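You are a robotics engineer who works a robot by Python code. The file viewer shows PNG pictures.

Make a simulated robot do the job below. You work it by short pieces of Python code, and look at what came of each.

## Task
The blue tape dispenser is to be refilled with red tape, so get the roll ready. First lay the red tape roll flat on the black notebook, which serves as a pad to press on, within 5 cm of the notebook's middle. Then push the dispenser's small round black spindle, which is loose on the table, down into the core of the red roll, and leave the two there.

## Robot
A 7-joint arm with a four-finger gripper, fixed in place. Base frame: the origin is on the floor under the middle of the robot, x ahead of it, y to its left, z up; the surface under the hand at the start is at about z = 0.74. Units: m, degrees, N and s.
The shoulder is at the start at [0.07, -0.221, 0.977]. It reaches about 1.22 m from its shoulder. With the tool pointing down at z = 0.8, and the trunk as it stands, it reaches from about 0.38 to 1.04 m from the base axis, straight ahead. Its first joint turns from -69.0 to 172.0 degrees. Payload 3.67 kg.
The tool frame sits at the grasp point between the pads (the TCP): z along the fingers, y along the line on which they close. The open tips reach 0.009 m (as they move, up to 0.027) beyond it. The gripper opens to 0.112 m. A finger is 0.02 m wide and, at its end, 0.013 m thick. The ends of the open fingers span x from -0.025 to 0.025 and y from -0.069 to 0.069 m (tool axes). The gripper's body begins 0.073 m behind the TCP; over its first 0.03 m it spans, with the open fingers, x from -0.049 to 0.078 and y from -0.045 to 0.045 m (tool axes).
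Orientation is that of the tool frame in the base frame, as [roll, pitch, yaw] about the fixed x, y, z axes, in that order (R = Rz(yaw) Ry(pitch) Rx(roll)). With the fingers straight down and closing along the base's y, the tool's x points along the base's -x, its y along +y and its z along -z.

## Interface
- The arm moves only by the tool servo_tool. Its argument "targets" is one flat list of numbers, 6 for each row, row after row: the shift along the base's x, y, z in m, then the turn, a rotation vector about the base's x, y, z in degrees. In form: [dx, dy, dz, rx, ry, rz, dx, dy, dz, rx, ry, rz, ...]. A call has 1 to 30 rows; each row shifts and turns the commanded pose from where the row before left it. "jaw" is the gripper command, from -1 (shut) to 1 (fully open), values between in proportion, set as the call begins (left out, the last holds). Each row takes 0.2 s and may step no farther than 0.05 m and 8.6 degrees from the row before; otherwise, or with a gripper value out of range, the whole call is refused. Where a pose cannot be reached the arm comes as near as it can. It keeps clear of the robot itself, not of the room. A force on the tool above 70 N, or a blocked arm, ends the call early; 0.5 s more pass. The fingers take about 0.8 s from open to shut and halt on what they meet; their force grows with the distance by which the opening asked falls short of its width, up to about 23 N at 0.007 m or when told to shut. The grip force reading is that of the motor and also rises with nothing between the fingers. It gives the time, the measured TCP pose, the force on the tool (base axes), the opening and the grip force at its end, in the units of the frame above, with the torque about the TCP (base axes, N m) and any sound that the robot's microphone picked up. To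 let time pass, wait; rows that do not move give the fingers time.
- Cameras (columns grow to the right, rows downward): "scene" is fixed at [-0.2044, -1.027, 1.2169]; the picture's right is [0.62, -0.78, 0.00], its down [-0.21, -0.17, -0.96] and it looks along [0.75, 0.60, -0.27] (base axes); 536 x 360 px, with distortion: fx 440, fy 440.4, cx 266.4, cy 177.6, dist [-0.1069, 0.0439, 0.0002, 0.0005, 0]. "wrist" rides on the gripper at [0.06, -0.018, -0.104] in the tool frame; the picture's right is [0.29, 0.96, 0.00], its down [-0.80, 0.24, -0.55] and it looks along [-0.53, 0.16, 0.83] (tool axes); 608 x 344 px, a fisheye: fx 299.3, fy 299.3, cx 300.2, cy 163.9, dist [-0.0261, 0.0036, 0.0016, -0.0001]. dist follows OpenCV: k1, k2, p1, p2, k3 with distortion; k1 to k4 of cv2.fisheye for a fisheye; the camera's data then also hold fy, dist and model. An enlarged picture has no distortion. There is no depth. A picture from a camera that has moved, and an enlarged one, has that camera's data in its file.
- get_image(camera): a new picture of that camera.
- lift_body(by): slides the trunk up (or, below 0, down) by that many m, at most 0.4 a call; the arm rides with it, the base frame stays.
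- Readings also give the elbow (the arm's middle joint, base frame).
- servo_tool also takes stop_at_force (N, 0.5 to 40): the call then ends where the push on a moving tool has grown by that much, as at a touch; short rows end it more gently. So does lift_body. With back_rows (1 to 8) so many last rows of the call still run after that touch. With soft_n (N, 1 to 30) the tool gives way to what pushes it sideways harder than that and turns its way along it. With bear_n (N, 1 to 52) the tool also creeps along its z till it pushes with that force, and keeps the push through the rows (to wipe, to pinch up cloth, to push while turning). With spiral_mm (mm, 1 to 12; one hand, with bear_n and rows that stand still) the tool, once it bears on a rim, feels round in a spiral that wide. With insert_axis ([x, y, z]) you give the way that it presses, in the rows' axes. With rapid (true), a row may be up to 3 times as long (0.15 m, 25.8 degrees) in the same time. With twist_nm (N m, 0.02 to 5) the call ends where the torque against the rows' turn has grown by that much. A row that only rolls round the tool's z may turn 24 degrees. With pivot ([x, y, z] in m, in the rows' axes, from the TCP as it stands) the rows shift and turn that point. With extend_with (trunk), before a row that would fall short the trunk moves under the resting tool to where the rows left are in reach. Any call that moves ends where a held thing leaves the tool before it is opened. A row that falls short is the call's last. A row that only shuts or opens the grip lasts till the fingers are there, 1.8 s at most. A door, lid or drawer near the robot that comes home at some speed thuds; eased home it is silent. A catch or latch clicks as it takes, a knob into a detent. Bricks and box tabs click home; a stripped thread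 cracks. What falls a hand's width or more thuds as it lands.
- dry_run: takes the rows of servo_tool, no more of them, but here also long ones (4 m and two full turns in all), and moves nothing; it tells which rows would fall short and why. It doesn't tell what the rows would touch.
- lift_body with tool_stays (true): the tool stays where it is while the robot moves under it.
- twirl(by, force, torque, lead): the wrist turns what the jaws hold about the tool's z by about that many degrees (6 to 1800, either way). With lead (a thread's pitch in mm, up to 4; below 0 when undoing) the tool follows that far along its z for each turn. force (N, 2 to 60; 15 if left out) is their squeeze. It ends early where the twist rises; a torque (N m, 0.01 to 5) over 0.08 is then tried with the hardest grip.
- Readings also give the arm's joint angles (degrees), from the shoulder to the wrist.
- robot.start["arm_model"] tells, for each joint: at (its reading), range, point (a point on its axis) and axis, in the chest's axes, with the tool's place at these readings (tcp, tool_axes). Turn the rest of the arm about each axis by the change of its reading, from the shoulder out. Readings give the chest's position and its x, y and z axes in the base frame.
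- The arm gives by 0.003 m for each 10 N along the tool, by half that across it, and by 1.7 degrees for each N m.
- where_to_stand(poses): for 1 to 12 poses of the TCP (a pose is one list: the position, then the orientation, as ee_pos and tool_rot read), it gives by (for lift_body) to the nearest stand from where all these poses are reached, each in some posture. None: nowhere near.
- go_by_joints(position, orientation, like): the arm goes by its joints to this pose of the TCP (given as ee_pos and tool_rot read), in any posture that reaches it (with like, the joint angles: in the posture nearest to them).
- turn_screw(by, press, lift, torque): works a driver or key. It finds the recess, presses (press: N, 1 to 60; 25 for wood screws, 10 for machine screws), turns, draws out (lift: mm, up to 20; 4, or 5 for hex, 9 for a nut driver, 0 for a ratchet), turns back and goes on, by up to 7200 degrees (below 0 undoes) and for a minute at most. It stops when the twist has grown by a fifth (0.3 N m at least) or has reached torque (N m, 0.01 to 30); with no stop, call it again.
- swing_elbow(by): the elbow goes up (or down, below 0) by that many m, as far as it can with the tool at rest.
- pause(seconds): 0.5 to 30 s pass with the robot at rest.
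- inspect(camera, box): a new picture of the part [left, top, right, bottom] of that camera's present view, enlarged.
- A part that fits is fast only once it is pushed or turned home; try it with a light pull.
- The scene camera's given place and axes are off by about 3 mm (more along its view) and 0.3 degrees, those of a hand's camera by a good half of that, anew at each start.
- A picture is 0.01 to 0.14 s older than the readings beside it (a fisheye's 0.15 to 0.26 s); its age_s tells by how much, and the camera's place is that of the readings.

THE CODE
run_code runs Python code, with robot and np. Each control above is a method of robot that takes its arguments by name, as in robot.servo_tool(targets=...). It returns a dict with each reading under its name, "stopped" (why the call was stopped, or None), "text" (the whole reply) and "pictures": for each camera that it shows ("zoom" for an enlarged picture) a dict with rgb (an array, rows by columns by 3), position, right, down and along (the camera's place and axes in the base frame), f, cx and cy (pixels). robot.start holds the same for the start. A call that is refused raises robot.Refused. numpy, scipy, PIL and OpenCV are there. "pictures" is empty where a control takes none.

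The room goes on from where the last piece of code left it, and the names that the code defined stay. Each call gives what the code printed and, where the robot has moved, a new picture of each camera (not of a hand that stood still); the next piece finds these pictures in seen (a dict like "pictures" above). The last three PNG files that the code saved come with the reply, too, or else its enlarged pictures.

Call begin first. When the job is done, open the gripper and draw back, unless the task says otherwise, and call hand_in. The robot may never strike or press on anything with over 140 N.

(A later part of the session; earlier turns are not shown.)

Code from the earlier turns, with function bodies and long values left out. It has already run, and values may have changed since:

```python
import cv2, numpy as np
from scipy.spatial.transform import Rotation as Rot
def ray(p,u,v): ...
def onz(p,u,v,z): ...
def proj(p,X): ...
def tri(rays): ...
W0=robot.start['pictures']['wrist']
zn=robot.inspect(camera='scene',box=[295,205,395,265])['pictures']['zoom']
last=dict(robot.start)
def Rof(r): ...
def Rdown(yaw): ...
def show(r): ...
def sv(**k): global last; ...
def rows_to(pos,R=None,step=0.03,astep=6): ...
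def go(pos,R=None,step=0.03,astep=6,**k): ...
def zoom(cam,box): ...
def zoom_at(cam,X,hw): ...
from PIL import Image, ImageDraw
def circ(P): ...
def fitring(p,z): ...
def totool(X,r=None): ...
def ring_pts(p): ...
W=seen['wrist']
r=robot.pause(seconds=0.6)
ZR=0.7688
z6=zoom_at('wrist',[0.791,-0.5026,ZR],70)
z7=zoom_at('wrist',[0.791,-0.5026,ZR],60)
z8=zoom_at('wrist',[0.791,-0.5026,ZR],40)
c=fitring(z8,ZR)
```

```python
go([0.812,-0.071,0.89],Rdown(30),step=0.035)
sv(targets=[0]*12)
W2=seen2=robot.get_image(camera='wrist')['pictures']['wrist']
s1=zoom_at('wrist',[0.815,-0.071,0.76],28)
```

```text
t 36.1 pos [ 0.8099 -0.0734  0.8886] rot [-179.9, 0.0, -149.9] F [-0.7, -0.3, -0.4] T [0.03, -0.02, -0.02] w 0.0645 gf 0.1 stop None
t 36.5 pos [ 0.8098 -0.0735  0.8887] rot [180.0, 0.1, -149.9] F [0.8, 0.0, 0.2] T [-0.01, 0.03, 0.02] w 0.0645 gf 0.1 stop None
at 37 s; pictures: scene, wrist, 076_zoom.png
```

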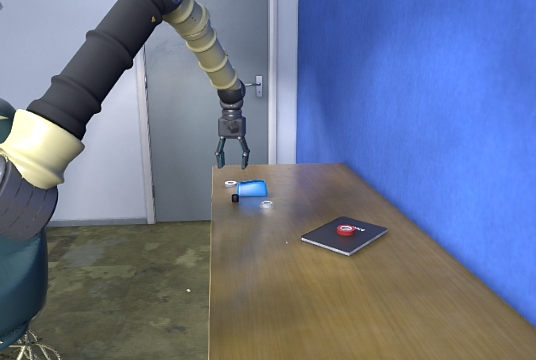

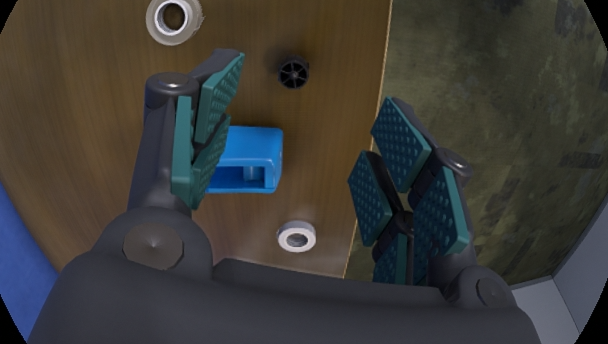

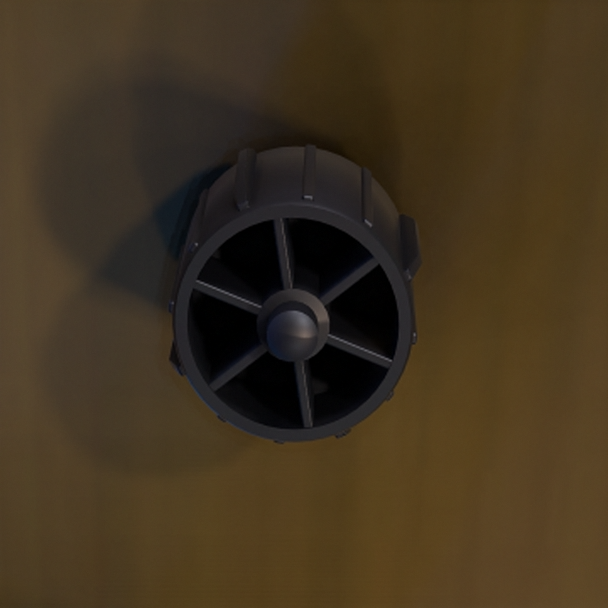

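```python
def bright(p,g=0.5): return (255*(p['rgb']/255.)**g).astype(np.uint8)
print(onz(s1,293,322,0.77),onz(s1,173,322,0.77),onz(s1,414,322,0.77))
for u,v in [(284,129),(279,190),(230,126)]: print(onz(W2,u,v,0.7425),onz(W2,u,v,0.78))
go([0.813,-0.072,0.825],Rdown(30),step=0.02,jaw=-0.1)
sv(targets=[0]*12)
s2=zoom_at('wrist',[0.815,-0.072,0.76],40)
s3=zoom('scene',[221,188,249,208])
Image.fromarray(bright(s2)).save('s2.png');Image.fromarray(bright(s3)).resize((1072,714),Image.LANCZOS).save('s3.png')
print({a:b for a,b in s3.items() if a!='rgb'})
```

```text
[ 0.8143 -0.0732  0.77  ] [ 0.8229 -0.0813  0.77  ] [ 0.8057 -0.0652  0.77  ]
[ 0.8633 -0.0357  0.7425] [ 0.8485 -0.0482  0.78  ]
[0.9187 0.0125 0.7425] [ 0.8955 -0.0073  0.78  ]
[ 0.8981 -0.0736  0.7425] [ 0.878  -0.0804  0.78  ]
t 37.7 pos [ 0.8139 -0.0698  0.8255] rot [180.0, 0.0, -149.9] F [-0.2, -0.2, 0.3] T [0.0, 0.03, 0.01] w 0.0505 gf 0.0 stop None
t 38.2 pos [ 0.8137 -0.07    0.8258] rot [180.0, 0.0, -149.9] F [-0.8, -0.4, 0.4] T [-0.03, 0.0, 0.01] w 0.0505 gf 0.0 stop None
{'position': array([-0.2044, -1.027 ,  1.2169]), 'right': array([ 0.6223, -0.7828,  0.    ]), 'down': array([-0.2098, -0.1668, -0.9634]), 'along': array([ 0.7542,  0.5995, -0.268 ]), 'f': 6491.0, 'cx': 731.8, 'cy': -122.6, 'age_s': 0.108}
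at 38 s; pictures: scene, wrist, s2.png, s3.png
```

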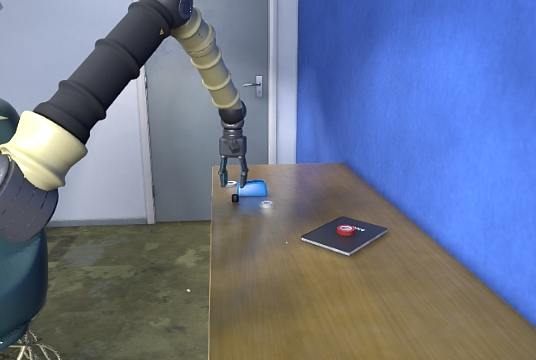

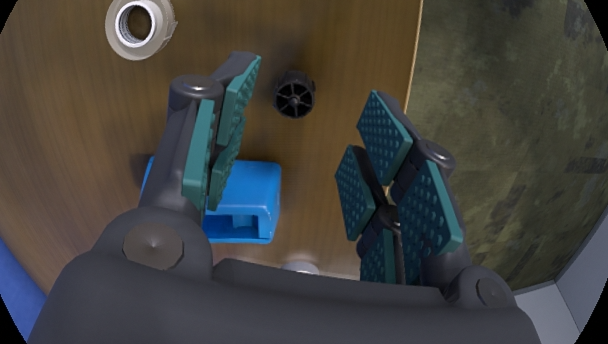

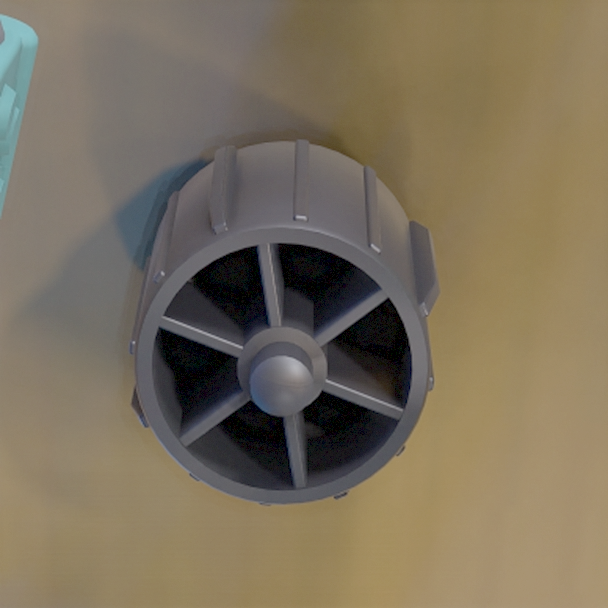

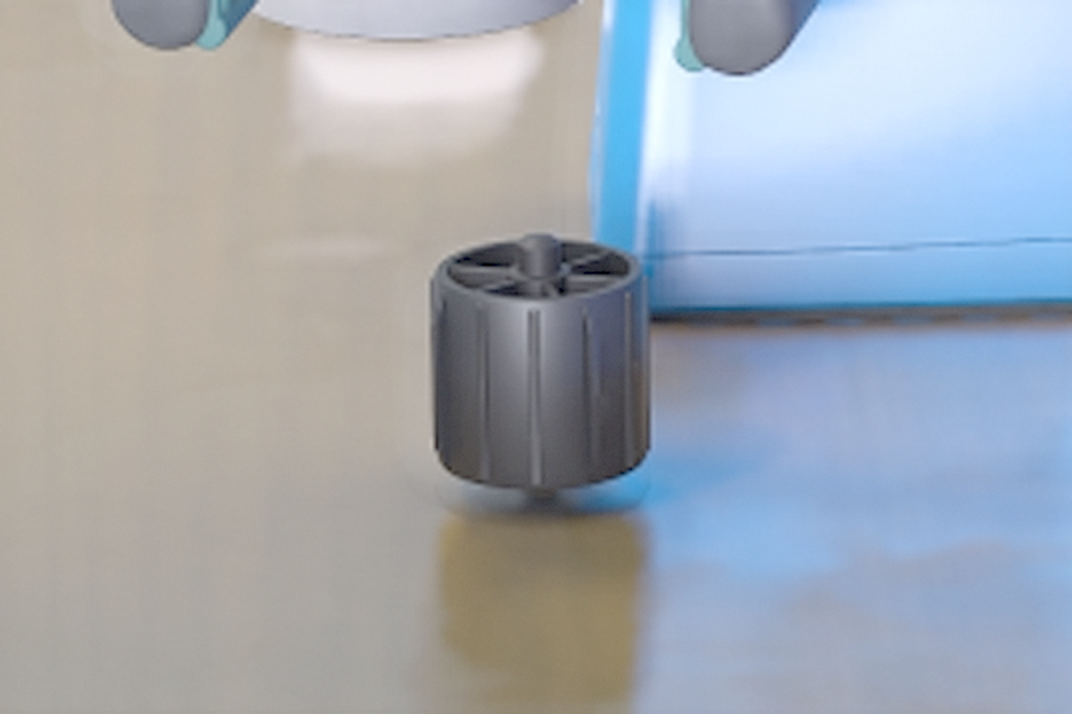

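```python
for z in [0.768,0.7695,0.771]:
    P=np.array([onz(s2,u,v,z) for u,v in [(135,365),(430,367),(285,227),(282,504)]]);c2=circ(P)
    P=np.array([onz(s1,u,v,z) for u,v in [(173,322),(414,322),(293,204),(293,441)]]);c1=circ(P)
    print(z,c1,c2,totool([*c2[0],z])*1000)
for u,v in [(220,231),(426,313),(146,425),(301,218),(376,247)]:
    d=onz(s2,u,v,0.768)[:2]-c2[0];print(np.degrees(np.arctan2(d[1],d[0])),np.linalg.norm(d))
def overlay(p,circles,name,g=0.6):
    im=Image.fromarray(bright(p,g));d=ImageDraw.Draw(im)
    a=np.linspace(0,2*np.pi,90)
    for (C,R,col) in circles:
        q=proj(p,np.c_[C[0]+R*np.cos(a),C[1]+R*np.sin(a),C[2]+0*a])
        for u,v in q: d.ellipse([u-.7,v-.7,u+.7,v+.7],fill=col)
    im.save(name)
P=np.array([onz(s2,u,v,0.7695) for u,v in [(135,365),(430,367),(285,227),(282,504)]]);c2=circ(P)
overlay(s2,[([*c2[0],0.7695],c2[1],'red'),([*c2[0],0.7475],c2[1],'yellow')],'o.png')
```

```text
0.768 (array([ 0.815 , -0.0725]), np.float64(0.011786157150483326), np.float64(9.975601069103585e-05)) (array([ 0.8173, -0.0721]), np.float64(0.011823764625462235), np.float64(7.641756872804611e-05)) [-2.0583 -3.6722 57.8   ]
0.7695 (array([ 0.8147, -0.0728]), np.float64(0.011707161459126023), np.float64(9.908740472125119e-05)) (array([ 0.8169, -0.0726]), np.float64(0.011713946378179645), np.float64(7.570780802777121e-05)) [-1.4813 -3.8172 56.3   ]
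0.771 (array([ 0.8143, -0.0731]), np.float64(0.011628165767746385), np.float64(9.841879875146131e-05)) (array([ 0.8165, -0.073 ]), np.float64(0.01160412813087491), np.float64(7.499804732751947e-05)) [-0.9043 -3.9621 54.8   ]
-107.98498968899067 0.011306821343075792
154.60561094812948 0.011960700298263438
-15.686382457055641 0.01272883608127602
-140.70122634349988 0.011356495493569013
-172.40367441162857 0.011594656656588431
at 38 s; pictures: o.png
```

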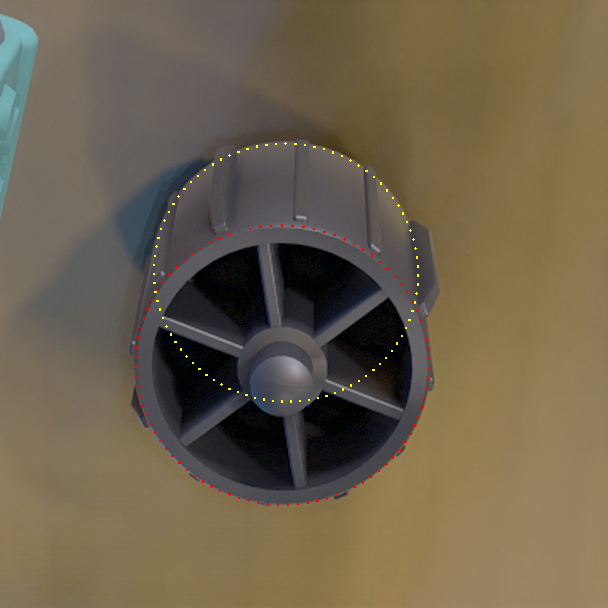

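```python
go([0.8165,-0.0728,0.803],Rdown(25),step=0.008,astep=2,jaw=-0.25)
sv(targets=[0]*12)
from scipy.ndimage import map_coordinates, gaussian_filter
from scipy.optimize import minimize
def fit_rim(p,C,z,Rin=0.0104,rng=0.004,sect=None):
    # inner edge of the drum's top rim: bright outside, dark inside
    g=gaussian_filter((p['rgb']/255.).mean(2)**0.5,1.0)
    a=np.linspace(0,2*np.pi,120,endpoint=False) if sect is None else sect
    def sc(c,R=Rin):
        o=[]
        for RR in (R+0.0004,R-0.0004):
            q=proj(p,np.c_[c[0]+RR*np.cos(a),c[1]+RR*np.sin(a),z+0*a])
            o.append(map_coordinates(g,[q[:,1],q[:,0]],order=1,mode='nearest'))
        return -np.clip(o[0]-o[1],-0.15,0.15).mean()
    best=min(((sc((C[0]+dx,C[1]+dy)),C[0]+dx,C[1]+dy) for dx in np.arange(-rng,rng,0.0004) for dy in np.arange(-rng,rng,0.0004)))
    s=minimize(lambda x:sc(x[:2]/1000,x[2]/1000),[best[1]*1000,best[2]*1000,Rin*1000],method='Nelder-Mead',options=dict(initial_simplex=np.array([best[1]*1000,best[2]*1000,Rin*1000])+np.vstack([np.zeros(3),0.2*np.eye(3)])))
    return s.x[:2]/1000,s.x[2]/1000,s.fun
def look_sp(C=[0.8165,-0.0728],z=0.7695,hw=55):
    p=zoom_at('wrist',[*C,z-0.005],hw)
    c=fit_rim(p,C,z);print(c,'tool',totool([*c[0],z])*1000)
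    overlay(p,[([*c[0],z],0.0117,'red'),([*c[0],z-0.022],0.0117,'yellow')],'o.png')
    return p,c
p,c=look_sp()
```

```text
t 39.2 pos [ 0.8174 -0.0728  0.8035] rot [179.8, -0.1, -155.4] F [0.1, 0.0, -0.1] T [0.04, -0.01, 0.0] w 0.0419 gf 0.0 stop None
t 39.6 pos [ 0.8171 -0.0728  0.8039] rot [179.8, -0.1, -155.4] F [-0.6, -0.4, 0.2] T [-0.02, 0.03, -0.01] w 0.0427 gf 0.1 stop None
(array([ 0.817 , -0.0714]), np.float64(0.01038920423897741), np.float64(-0.13071533602923907)) tool [-0.5877  1.1735 34.4033]
at 40 s; pictures: scene, wrist, o.png
```

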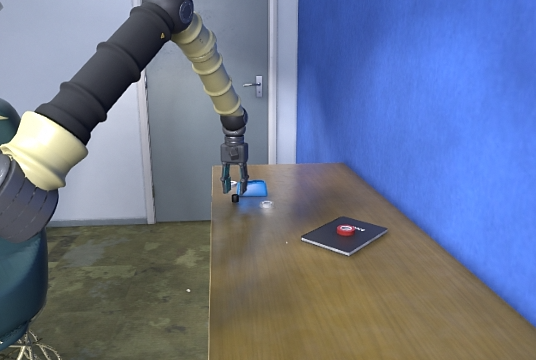

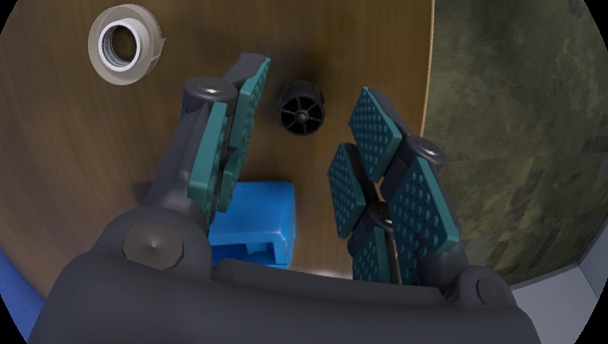

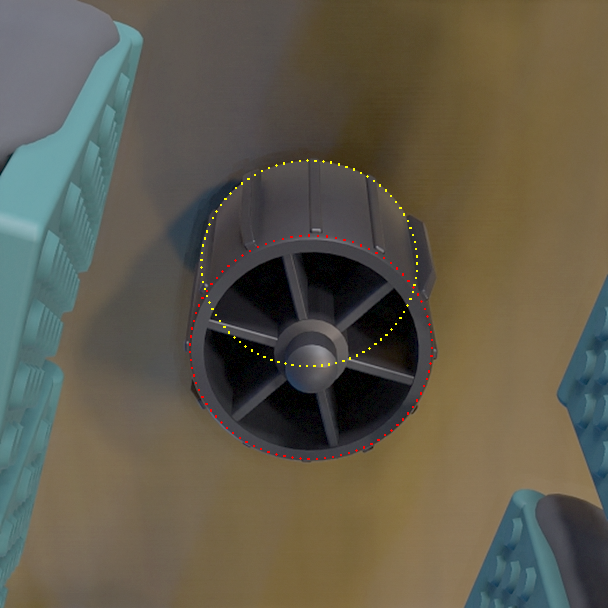

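```python
sv(targets=[0.0001,0.00015,-0.003,0,0,0]*6+[0]*12)
p,c=look_sp(hw=62)
Image.fromarray(zoom('scene',[208,176,262,212])['rgb']).save('s.png')
```

```text
t 41.3 pos [ 0.8169 -0.0722  0.7855] rot [179.8, -0.1, -155.4] F [-1.0, 0.1, 0.5] T [0.0, -0.01, 0.0] w 0.0422 gf 0.0 stop None
(array([ 0.8156, -0.0727]), np.float64(0.010451598343207883), np.float64(-0.13628533601532142)) tool [ 1.3811  0.0209 16.0026]
at 41 s; pictures: scene, wrist, o.png, s.png
```

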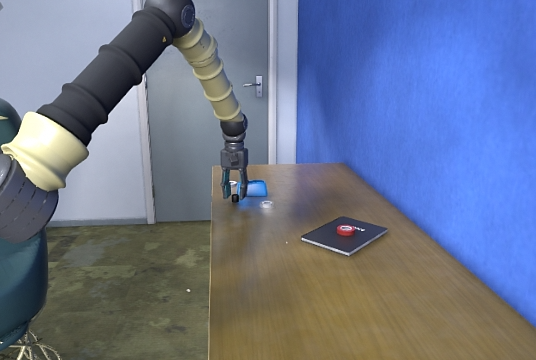

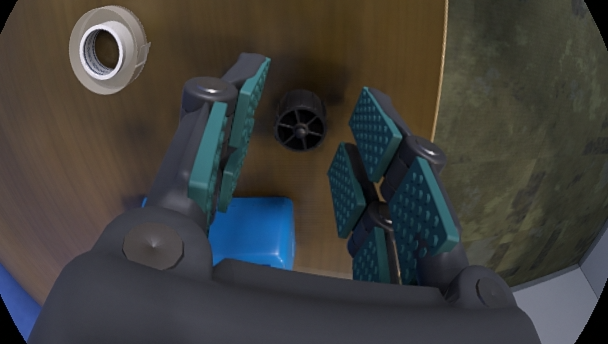

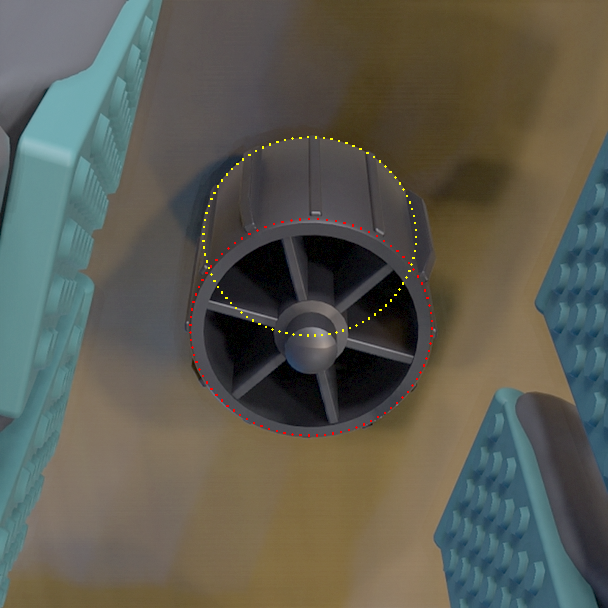

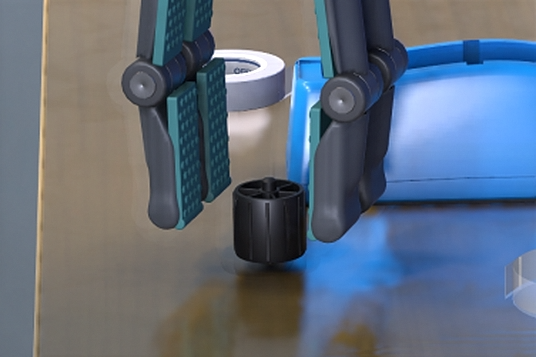

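```python
sv(targets=[-0.0005,-0.0004,0,0,0,0]+[0]*18,jaw=-0.46)
p,c=look_sp(hw=62)
Image.fromarray(zoom('scene',[208,176,262,212])['rgb']).save('s.png')
```

```text
t 42.5 pos [ 0.817  -0.0724  0.7853] rot [179.8, -0.1, -155.4] F [-0.7, 0.0, -0.6] T [0.0, 0.02, -0.01] w 0.0301 gf 0.2 stop None
(array([ 0.8156, -0.0726]), np.float64(0.010442331697085671), np.float64(-0.1301176691832698)) tool [ 1.3358  0.3516 15.8037]
at 43 s; pictures: scene, wrist, o.png, s.png
```

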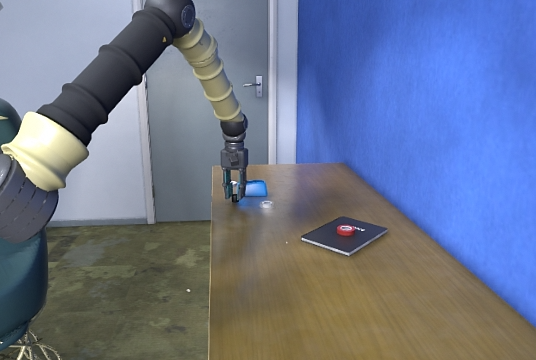

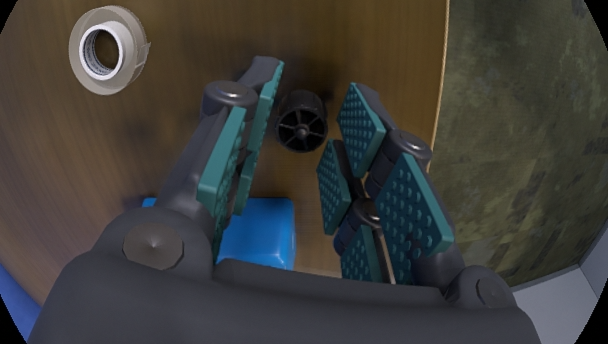

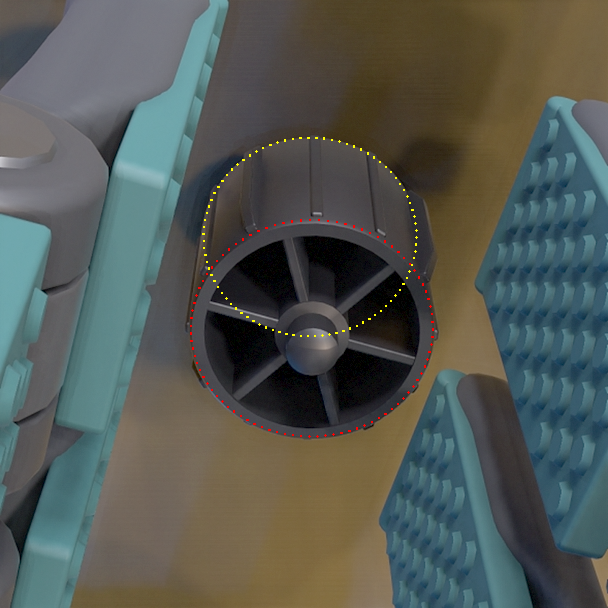

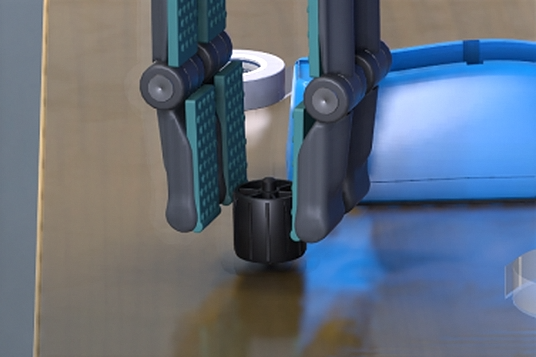

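```python
sv(targets=[-0.0003,-0.0001,0,0,0,0]+[0]*12,jaw=-0.55)
sv(targets=[0]*18,jaw=-0.62)
sv(targets=[0]*18,jaw=-0.8)
p,c=look_sp(hw=62)
Image.fromarray(zoom('scene',[208,176,262,212])['rgb']).save('s.png')
```

```text
t 43.5 pos [ 0.8165 -0.0718  0.785 ] rot [179.7, -0.1, -155.4] F [-0.3, -0.6, 0.2] T [-0.01, 0.03, -0.06] w 0.025 gf 0.0 stop None
t 44.3 pos [ 0.8167 -0.072   0.7858] rot [179.7, -0.1, -155.4] F [0.5, -0.1, 0.1] T [0.0, -0.01, 0.0] w 0.0236 gf 4.7 stop None
t 45.3 pos [ 0.8164 -0.0727  0.7857] rot [179.7, -0.1, -155.4] F [0.1, -0.6, -0.1] T [0.01, -0.01, 0.01] w 0.0236 gf 21.7 stop None
(array([ 0.8124, -0.0734]), np.float64(0.010554015996200842), np.float64(-0.12423271813115289)) tool [ 3.9199  0.9336 16.212 ]
at 45 s; pictures: scene, wrist, o.png, s.png
```

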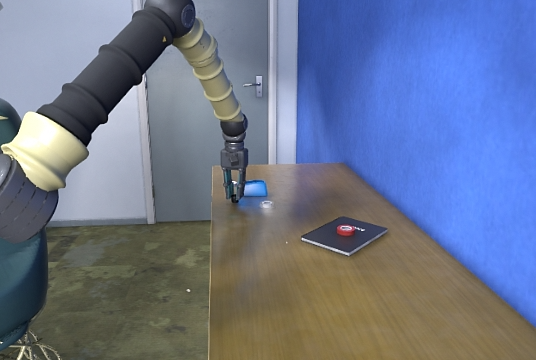

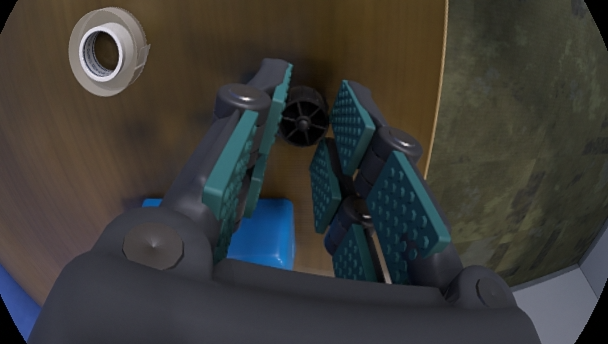

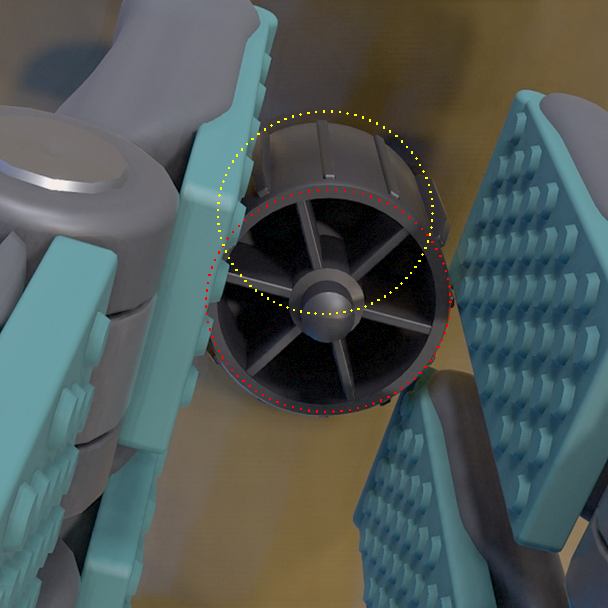

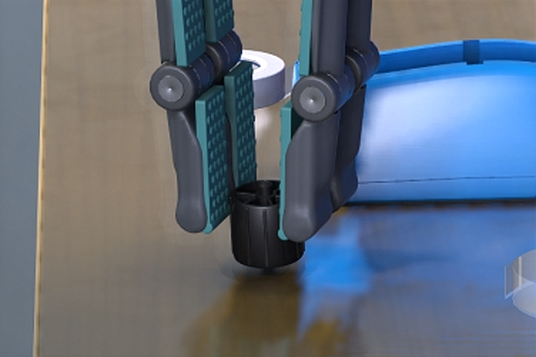

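```python
sv(targets=[0]*12,jaw=-1)
sv(targets=[0,0,0.003,0,0,0]*3+[0,0,0.012,0,0,0]*6+[0]*12)
pa=zoom('wrist',[263,78,343,158]); ra=dict(last)
Image.fromarray(bright(pa,0.5)).save('a.png')
ps=zoom_at('scene',np.array(last['ee_pos'])-[0,0,0.025],20)
Image.fromarray(bright(ps,0.6)).save('s.png')
```

```text
t 45.9 pos [ 0.8164 -0.0727  0.7857] rot [179.7, -0.1, -155.4] F [0.3, -0.6, 1.0] T [0.01, 0.0, 0.03] w 0.0236 gf 21.4 stop None
t 48.2 pos [ 0.8177 -0.0717  0.8682] rot [179.7, -0.1, -155.4] F [0.4, -0.5, 0.0] T [-0.03, 0.04, -0.01] w 0.0236 gf 21.5 stop None
at 48 s; pictures: scene, wrist, a.png, s.png
```

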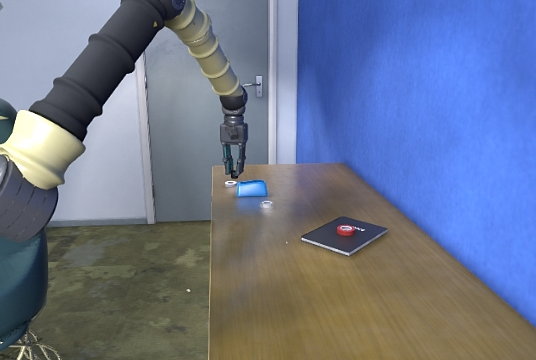

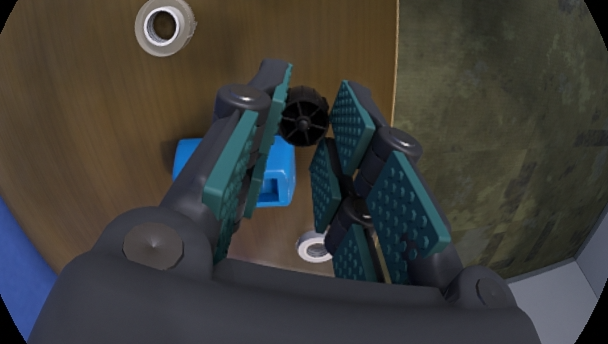

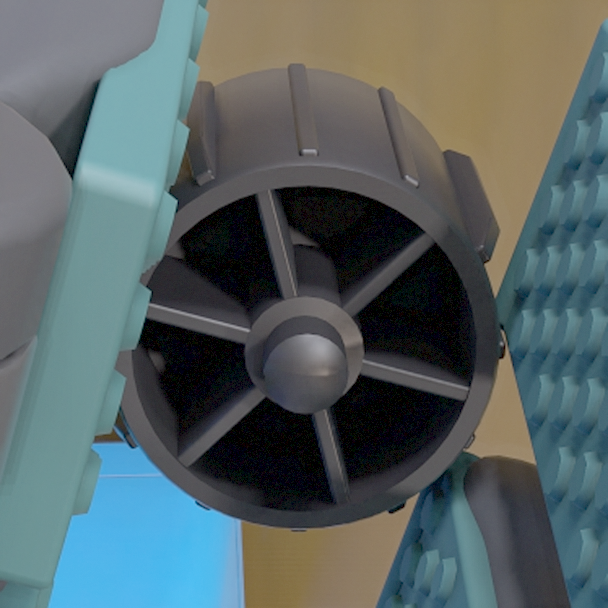

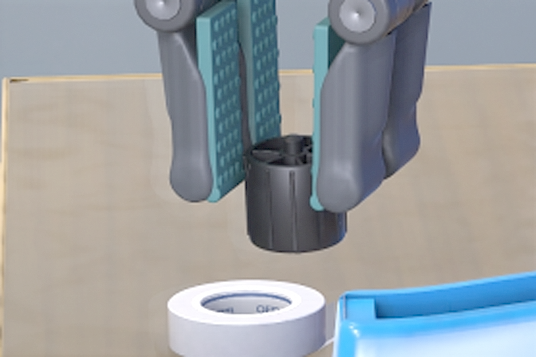

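```python
def toolcam(p,r):
    q=dict(p);Ri=Rof(r).inv()
    q['position']=Ri.apply(np.array(p['position'])-np.array(r['ee_pos']))
    for k in ['right','down','along']: q[k]=Ri.apply(p[k])
    return q
from scipy.optimize import least_squares
def circle3(C,ax,R,n=720):
    e1=np.cross([0,1,0],ax);e1/=np.linalg.norm(e1);e2=np.cross(ax,e1);a=np.linspace(0,2*np.pi,n)
    return C+R*(np.outer(np.cos(a),e1)+np.outer(np.sin(a),e2))
def radial_res(p,pts,C,ax,R):
    o=[]
    for u,v in pts:
        O,d=ray(p,u,v);X=O+d*((C-O)@ax)/(d@ax);o.append(np.linalg.norm(X-C)-R)
    return np.array(o)*1000
def edge_pts(p,C,ax,R,angs,sign,w=0.0006,chan=None):
    g=gaussian_filter((p['rgb']/255.).mean(2)**0.5,1.0) if chan is None else chan
    e1=np.cross([0,1,0],ax);e1/=np.linalg.norm(e1);e2=np.cross(ax,e1);out=[]
    for a in np.radians(angs):
        rr=np.linspace(R-w,R+w,61);q=proj(p,C+np.outer(rr,np.cos(a)*e1+np.sin(a)*e2))
        v=map_coordinates(g,[q[:,1],q[:,0]],order=1,mode='nearest');k=np.argmax(sign*np.gradient(v));out.append(q[k])
    return np.array(out)
def draw3(p,items,name,g=0.5,pts=()):
    im=Image.fromarray(bright(p,g));d=ImageDraw.Draw(im)
    for C,ax,R,col in items:
        for u,v in proj(p,circle3(C,ax,R,100)): d.ellipse([u-.7,v-.7,u+.7,v+.7],fill=col)
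    for u,v in pts: d.ellipse([u-1.5,v-1.5,u+1.5,v+1.5],fill='lime')
    im.save(name)
ta=toolcam(pa,ra)
top_out=[(305,166),(497,335),(305,527),(420,489),(180,486),(400,190),(220,183)]
top_in=[(305,187),(473,340),(305,512),(132,352),(420,228),(200,481)]
bot=[(235,76),(275,68),(320,69),(360,80),(410,115),(435,142)]
def unpack(x):
    ax=np.array([x[3],x[4],1.]);ax/=np.linalg.norm(ax);return x[:3]/1000,ax
def res(x):
    C,ax=unpack(x)
    return np.r_[radial_res(ta,top_out,C,ax,0.0117),radial_res(ta,top_in,C,ax,0.0104),radial_res(ta,bot,C+0.022*ax,ax,0.0117)]
s=least_squares(res,[3.9,0.9,16,0,0]);print(s.x,np.degrees(s.x[3:]),s.fun)
C,ax=unpack(s.x)
draw3(ta,[(C,ax,0.0117,'red'),(C,ax,0.0104,'red'),(C+0.022*ax,ax,0.0117,'yellow')],'o.png')
go([0.79,-0.504,0.87],Rdown(28),step=0.025)
sv(targets=[0]*12)
pb=zoom('wrist',[263,78,343,158]); rb=dict(last)
Image.fromarray(bright(pb,0.5)).save('a.png')
ps=zoom_at('scene',np.array(last['ee_pos'])-[0,0,0.025],20)
Image.fromarray(bright(ps,0.6)).save('s.png')
```

```text
[ 5.7021 -0.1125 16.596  -0.0778 -0.0084] [-4.4561 -0.4804] [-0.0277  0.0702 -0.0832 -0.0138 -0.1484 -0.0711  0.0729  0.0243 -0.0927
  0.1655 -0.0494  0.0377  0.1015  0.0407 -0.0157  0.0004  0.0261 -0.0896
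  0.0566]
t 52.3 pos [ 0.7906 -0.5016  0.8677] rot [-179.8, -0.2, -152.2] F [-0.3, 0.3, 0.6] T [0.02, 0.0, 0.0] w 0.0236 gf 21.0 stop None
t 52.8 pos [ 0.7901 -0.5015  0.868 ] rot [-179.8, -0.2, -152.2] F [0.3, -0.9, -0.4] T [0.01, -0.02, 0.02] w 0.0236 gf 21.5 stop None
at 53 s; pictures: scene, wrist, o.png, a.png, s.png
```

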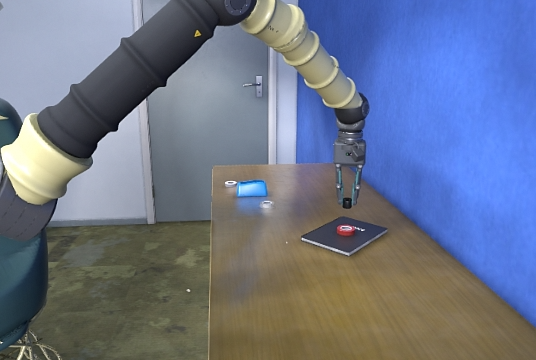

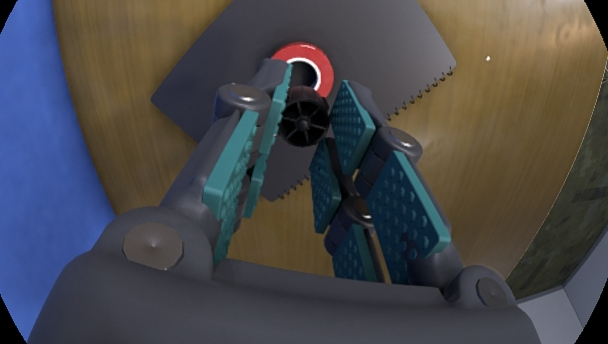

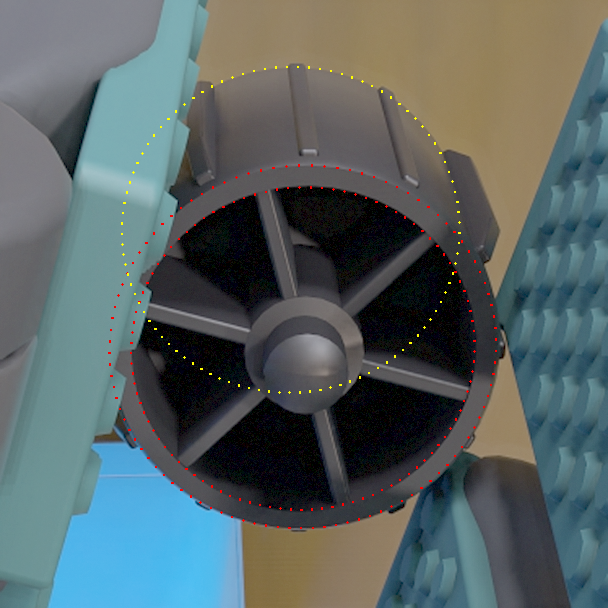

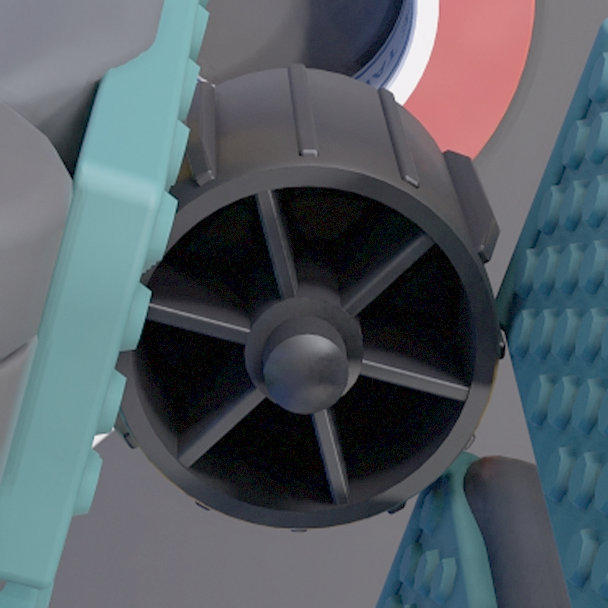

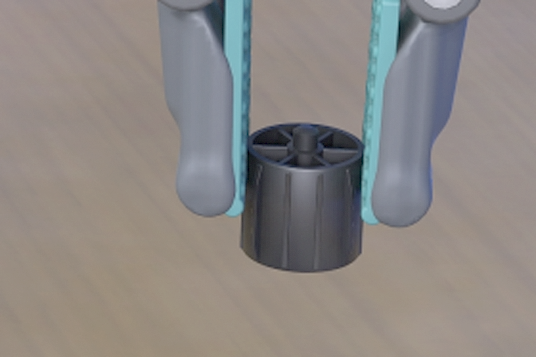

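```python
for p_,r_ in [(pa,ra),(pb,rb),(W0,robot.start)]:
    t=toolcam(p_,r_);print(t['position']*1000,t['right'],t['along'],t['f'],t['cx'],t['cy'])
print(p['f'],p['cx'],p['cy'])
go([0.79,-0.504,0.87],Rdown(-62),astep=8)
sv(targets=[0]*12)
pside=zoom_at('scene',np.array(last['ee_pos'])-[0,0,0.028],20);rside=dict(last)
Image.fromarray(bright(pside,0.6)).resize((1072,714),Image.LANCZOS).save('s.png')
```

```text
[  61.2014  -18.1534 -103.4898] [0.2888 0.9573 0.0002] [-0.5303  0.1598  0.8326] 2184.4 282.3 650.8
[  59.4702  -17.6975 -104.0319] [0.2888 0.9574 0.001 ] [-0.5313  0.1595  0.832 ] 2184.4 282.3 650.8
[  61.      -16.2843 -105.5717] [ 0.2888  0.9574 -0.0021] [-0.5308  0.1621  0.8318] 299.3 300.2 163.9
1385.8 312.5 492.7
t 55.7 pos [ 0.7886 -0.507   0.8714] rot [179.9, 0.1, 118.5] F [0.1, -0.2, 0.0] T [-0.01, 0.0, 0.02] w 0.0236 gf 21.3 stop None
t 56.1 pos [ 0.7887 -0.5069  0.8712] rot [179.8, 0.1, 118.5] F [0.8, 0.4, 0.0] T [0.01, 0.01, -0.02] w 0.0236 gf 21.0 stop None
at 56 s; pictures: scene, wrist, s.png
```

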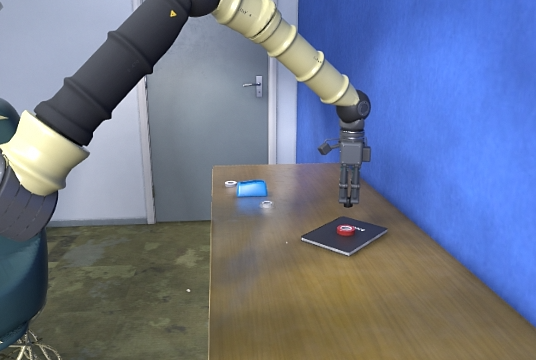

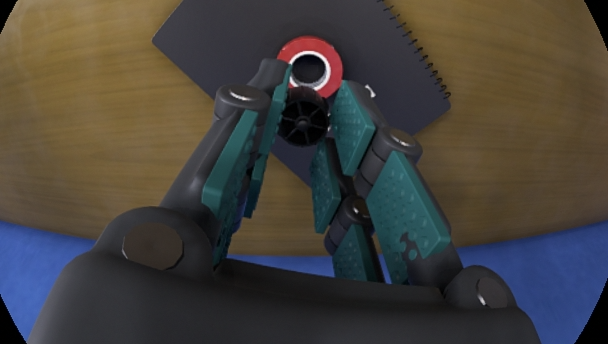

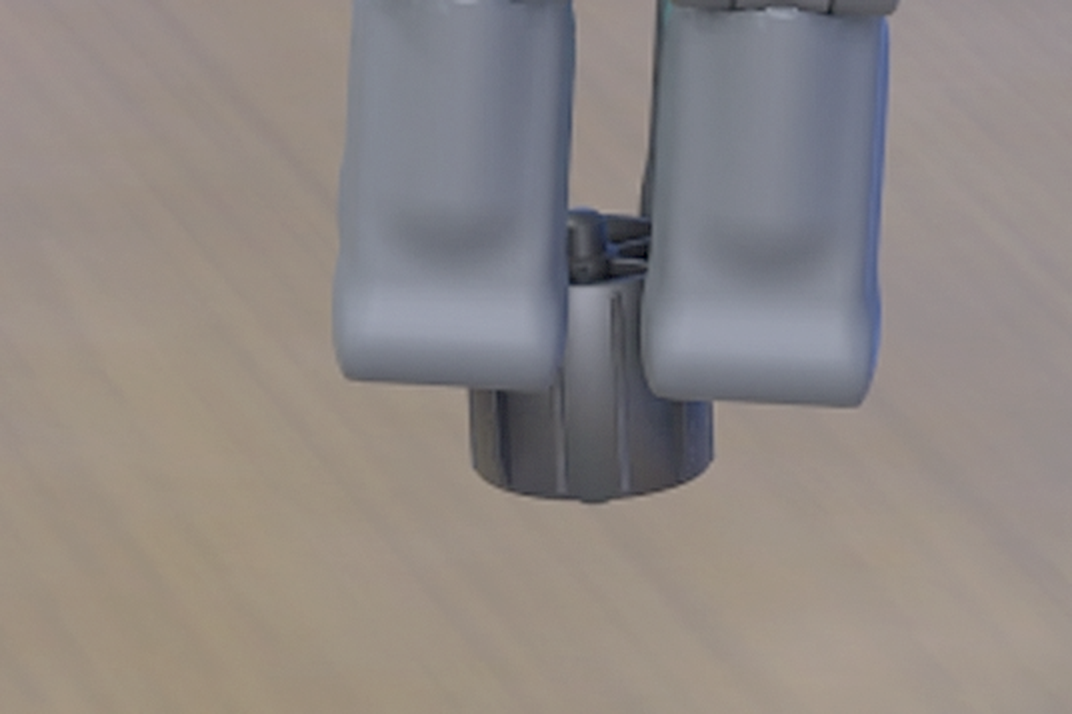

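```python
CAM=np.array([0.060,-0.018,-0.104])
def tc(p):
    q=dict(p);q['position']=CAM.copy()
    q['right']=np.array([0.2888,0.9574,0.0]);q['along']=np.array([-0.5310,0.1602,0.8321]);q['down']=np.cross(q['along'],q['right'])
    return q
ta=tc(pa)
s=least_squares(res,[3.9,0.9,16,0,0]);print(s.x,np.degrees(s.x[3:]))
Cs,axs=unpack(s.x);Bs=Cs+0.022*axs;print(Bs*1000)
Rt=Rdown(-62)*Rot.align_vectors([[0,0,1]],[axs])[0]
print(Rt.apply(axs))
ZR=0.7685
tgt=np.array([0.7905,-0.5042,ZR+0.020])-Rt.apply(Bs)
print(tgt)
go(tgt,Rt,step=0.01,astep=1.5)
sv(targets=[0]*12)
pc=zoom('wrist',[253,58,353,158]);Image.fromarray(bright(pc,0.6)).save('a.png')
psc=zoom_at('scene',[0.7905,-0.5042,0.785],22);Image.fromarray(bright(psc,0.6)).resize((1072,714),Image.LANCZOS).save('s.png')
```

```text
[ 4.3978  0.1002 16.0302 -0.0786 -0.0079] [-4.5056 -0.4499]
[ 2.6731 -0.072  37.9618]
[ 0.  0. -1.]
[ 0.793  -0.5093  0.8261]
t 57.6 pos [ 0.7938 -0.5093  0.8266] rot [179.9, -4.5, 117.8] F [0.3, 0.3, -0.4] T [0.0, -0.01, 0.01] w 0.0236 gf 21.6 stop None
t 58.1 pos [ 0.7938 -0.5089  0.8262] rot [179.9, -4.5, 117.8] F [0.4, -0.4, 0.1] T [0.02, -0.01, 0.01] w 0.0236 gf 21.4 stop None
at 58 s; pictures: scene, wrist, a.png, s.png
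```

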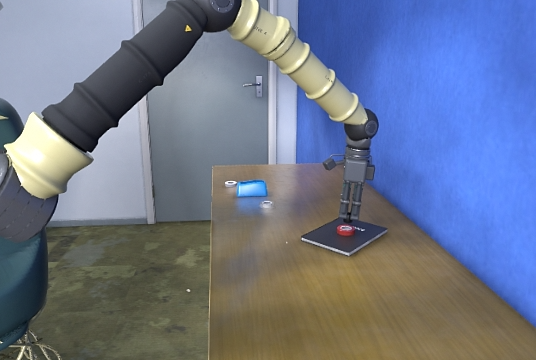

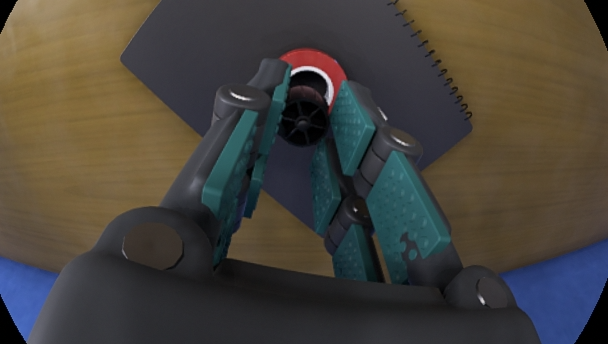

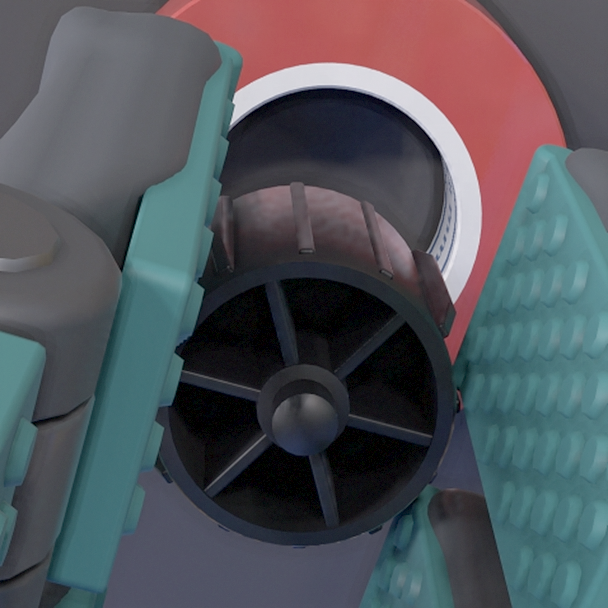

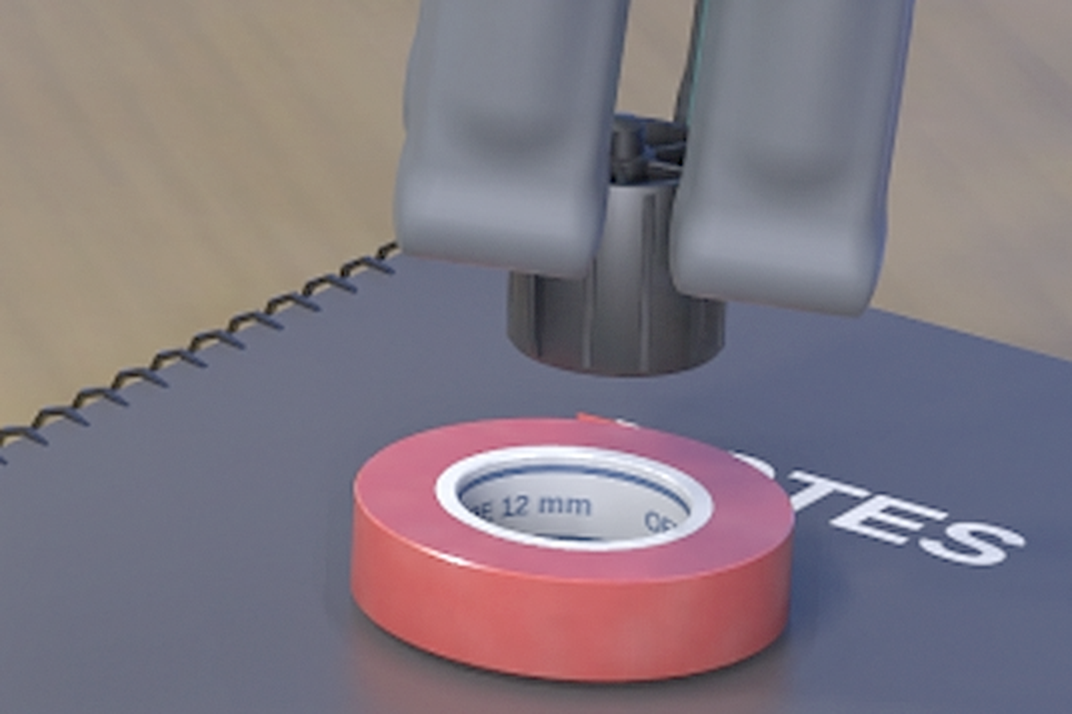

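```python
def ring_edge(p):
    im=p['rgb'].astype(float)
    red=(im[...,0]>1.5*im[...,1])&(im[...,0]>90)
    wh=(im.min(2)>120)&(im[...,0]<1.25*im[...,1])&(im[...,0]>0.8*im[...,1])
    wh=cv2.morphologyEx(wh.astype(np.uint8),cv2.MORPH_OPEN,np.ones((3,3),np.uint8))
    cs,h=cv2.findContours(wh,cv2.RETR_EXTERNAL,cv2.CHAIN_APPROX_NONE)
    c=max(cs,key=cv2.contourArea)[:,0]
    near=cv2.dilate(red.astype(np.uint8),np.ones((5,5),np.uint8))
    return c[near[c[:,1],c[:,0]]>0].astype(float)
def rel(p,name='o.png'):
    t=tc(p);E=ring_edge(p);R=Rof(last);n=R.inv().apply([0,0,-1])
    e1=np.cross([0,1,0],n);e1/=np.linalg.norm(e1);e2=np.cross(n,e1)
    h0=(last['ee_pos'][2]-ZR)-Bs@n
    rays=np.array([ray(t,u,v)[1] for u,v in E])
    def f(x,h):
        C=Bs+(x[0]*e1+x[1]*e2)/1000+h*n
        X=CAM+rays*((C-CAM)@n/(rays@n))[:,None]
        return (np.linalg.norm(X-C,axis=1)-0.0152)*1000
    s=least_squares(lambda x:f(x,h0),[0,0],loss='soft_l1',f_scale=0.05)
    s2=least_squares(lambda x:f(x,x[2]/1000),[0,0,h0*1000],loss='soft_l1',f_scale=0.05)
    print('core rel. to drum bottom, h from readings',s.x,h0*1000,'rms',s.fun.std(),'| free h',s2.x,s2.fun.std())
    C=Bs+(s.x[0]*e1+s.x[1]*e2)/1000+h0*n
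    draw3(t,[(C,n,0.0152,'blue'),(C,n,0.0127,'blue'),(Bs,axs,0.0117,'yellow'),(Cs,axs,0.0117,'red')],name,0.6)
    d=R.apply(s.x[0]*e1+s.x[1]*e2);print('base shift mm',d)
    return d/1000
d=rel(pc)
A=onz(psc,573/2,497/2,ZR);o,dd=ray(psc,616/2,337/2)
k=((A-o)[:2]@dd[:2])/(dd[:2]@dd[:2]);B=o+k*dd;print('scene',A,B,(A-B)*1000)
```

```text
core rel. to drum bottom, h from readings [3.6006 2.8184] 20.064870027926958 rms 0.03191403159279382 | free h [ 3.6868  2.7189 19.4975] 0.028288721326995572
base shift mm [0.8145 4.4994 0.    ]
scene [ 0.7933 -0.5087  0.7685] [ 0.795  -0.5121  0.7879] [ -1.7318   3.361  -19.3791]
at 58 s; pictures: o.png
```

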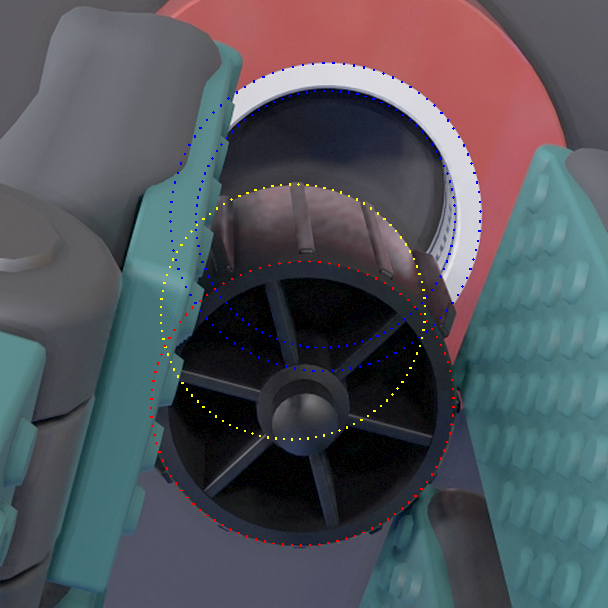

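```python
sv(targets=[d[0]/3,d[1]/3,-0.003,0,0,0]*3+[0]*12)
pc=zoom('wrist',[253,58,353,158]);d=rel(pc)
sv(targets=[0.7*d[0]/3,0.7*d[1]/3,-0.002,0,0,0]*3+[0]*12)
pc=zoom('wrist',[253,58,353,158]);d=rel(pc)
psc=zoom_at('scene',[0.7905,-0.5042,0.785],22);Image.fromarray(bright(psc,0.6)).resize((1072,714),Image.LANCZOS).save('s.png')
```

```text
t 59.3 pos [ 0.795  -0.5061  0.8168] rot [179.9, -4.5, 117.8] F [-0.2, -0.4, 0.3] T [0.01, 0.0, 0.01] w 0.0236 gf 21.1 stop None
core rel. to drum bottom, h from readings [ 0.8333 -0.1649] 10.664870027926883 rms 0.028883730657974973 | free h [ 1.0068 -0.3135  9.7168] 0.024454609926898525
base shift mm [-0.5344  0.6603 -0.    ]
t 60.3 pos [ 0.7934 -0.5033  0.8115] rot [179.9, -4.5, 117.8] F [0.0, -0.5, -0.3] T [0.0, -0.01, 0.0] w 0.0236 gf 21.7 stop None
core rel. to drum bottom, h from readings [-0.6127 -0.6313] 5.364870027926911 rms 0.023984043390503293 | free h [-0.5904 -0.6475  5.253 ] 0.02394156607587831
base shift mm [-0.2728 -0.8364  0.    ]
at 60 s; pictures: scene, wrist, o.png, s.png
```

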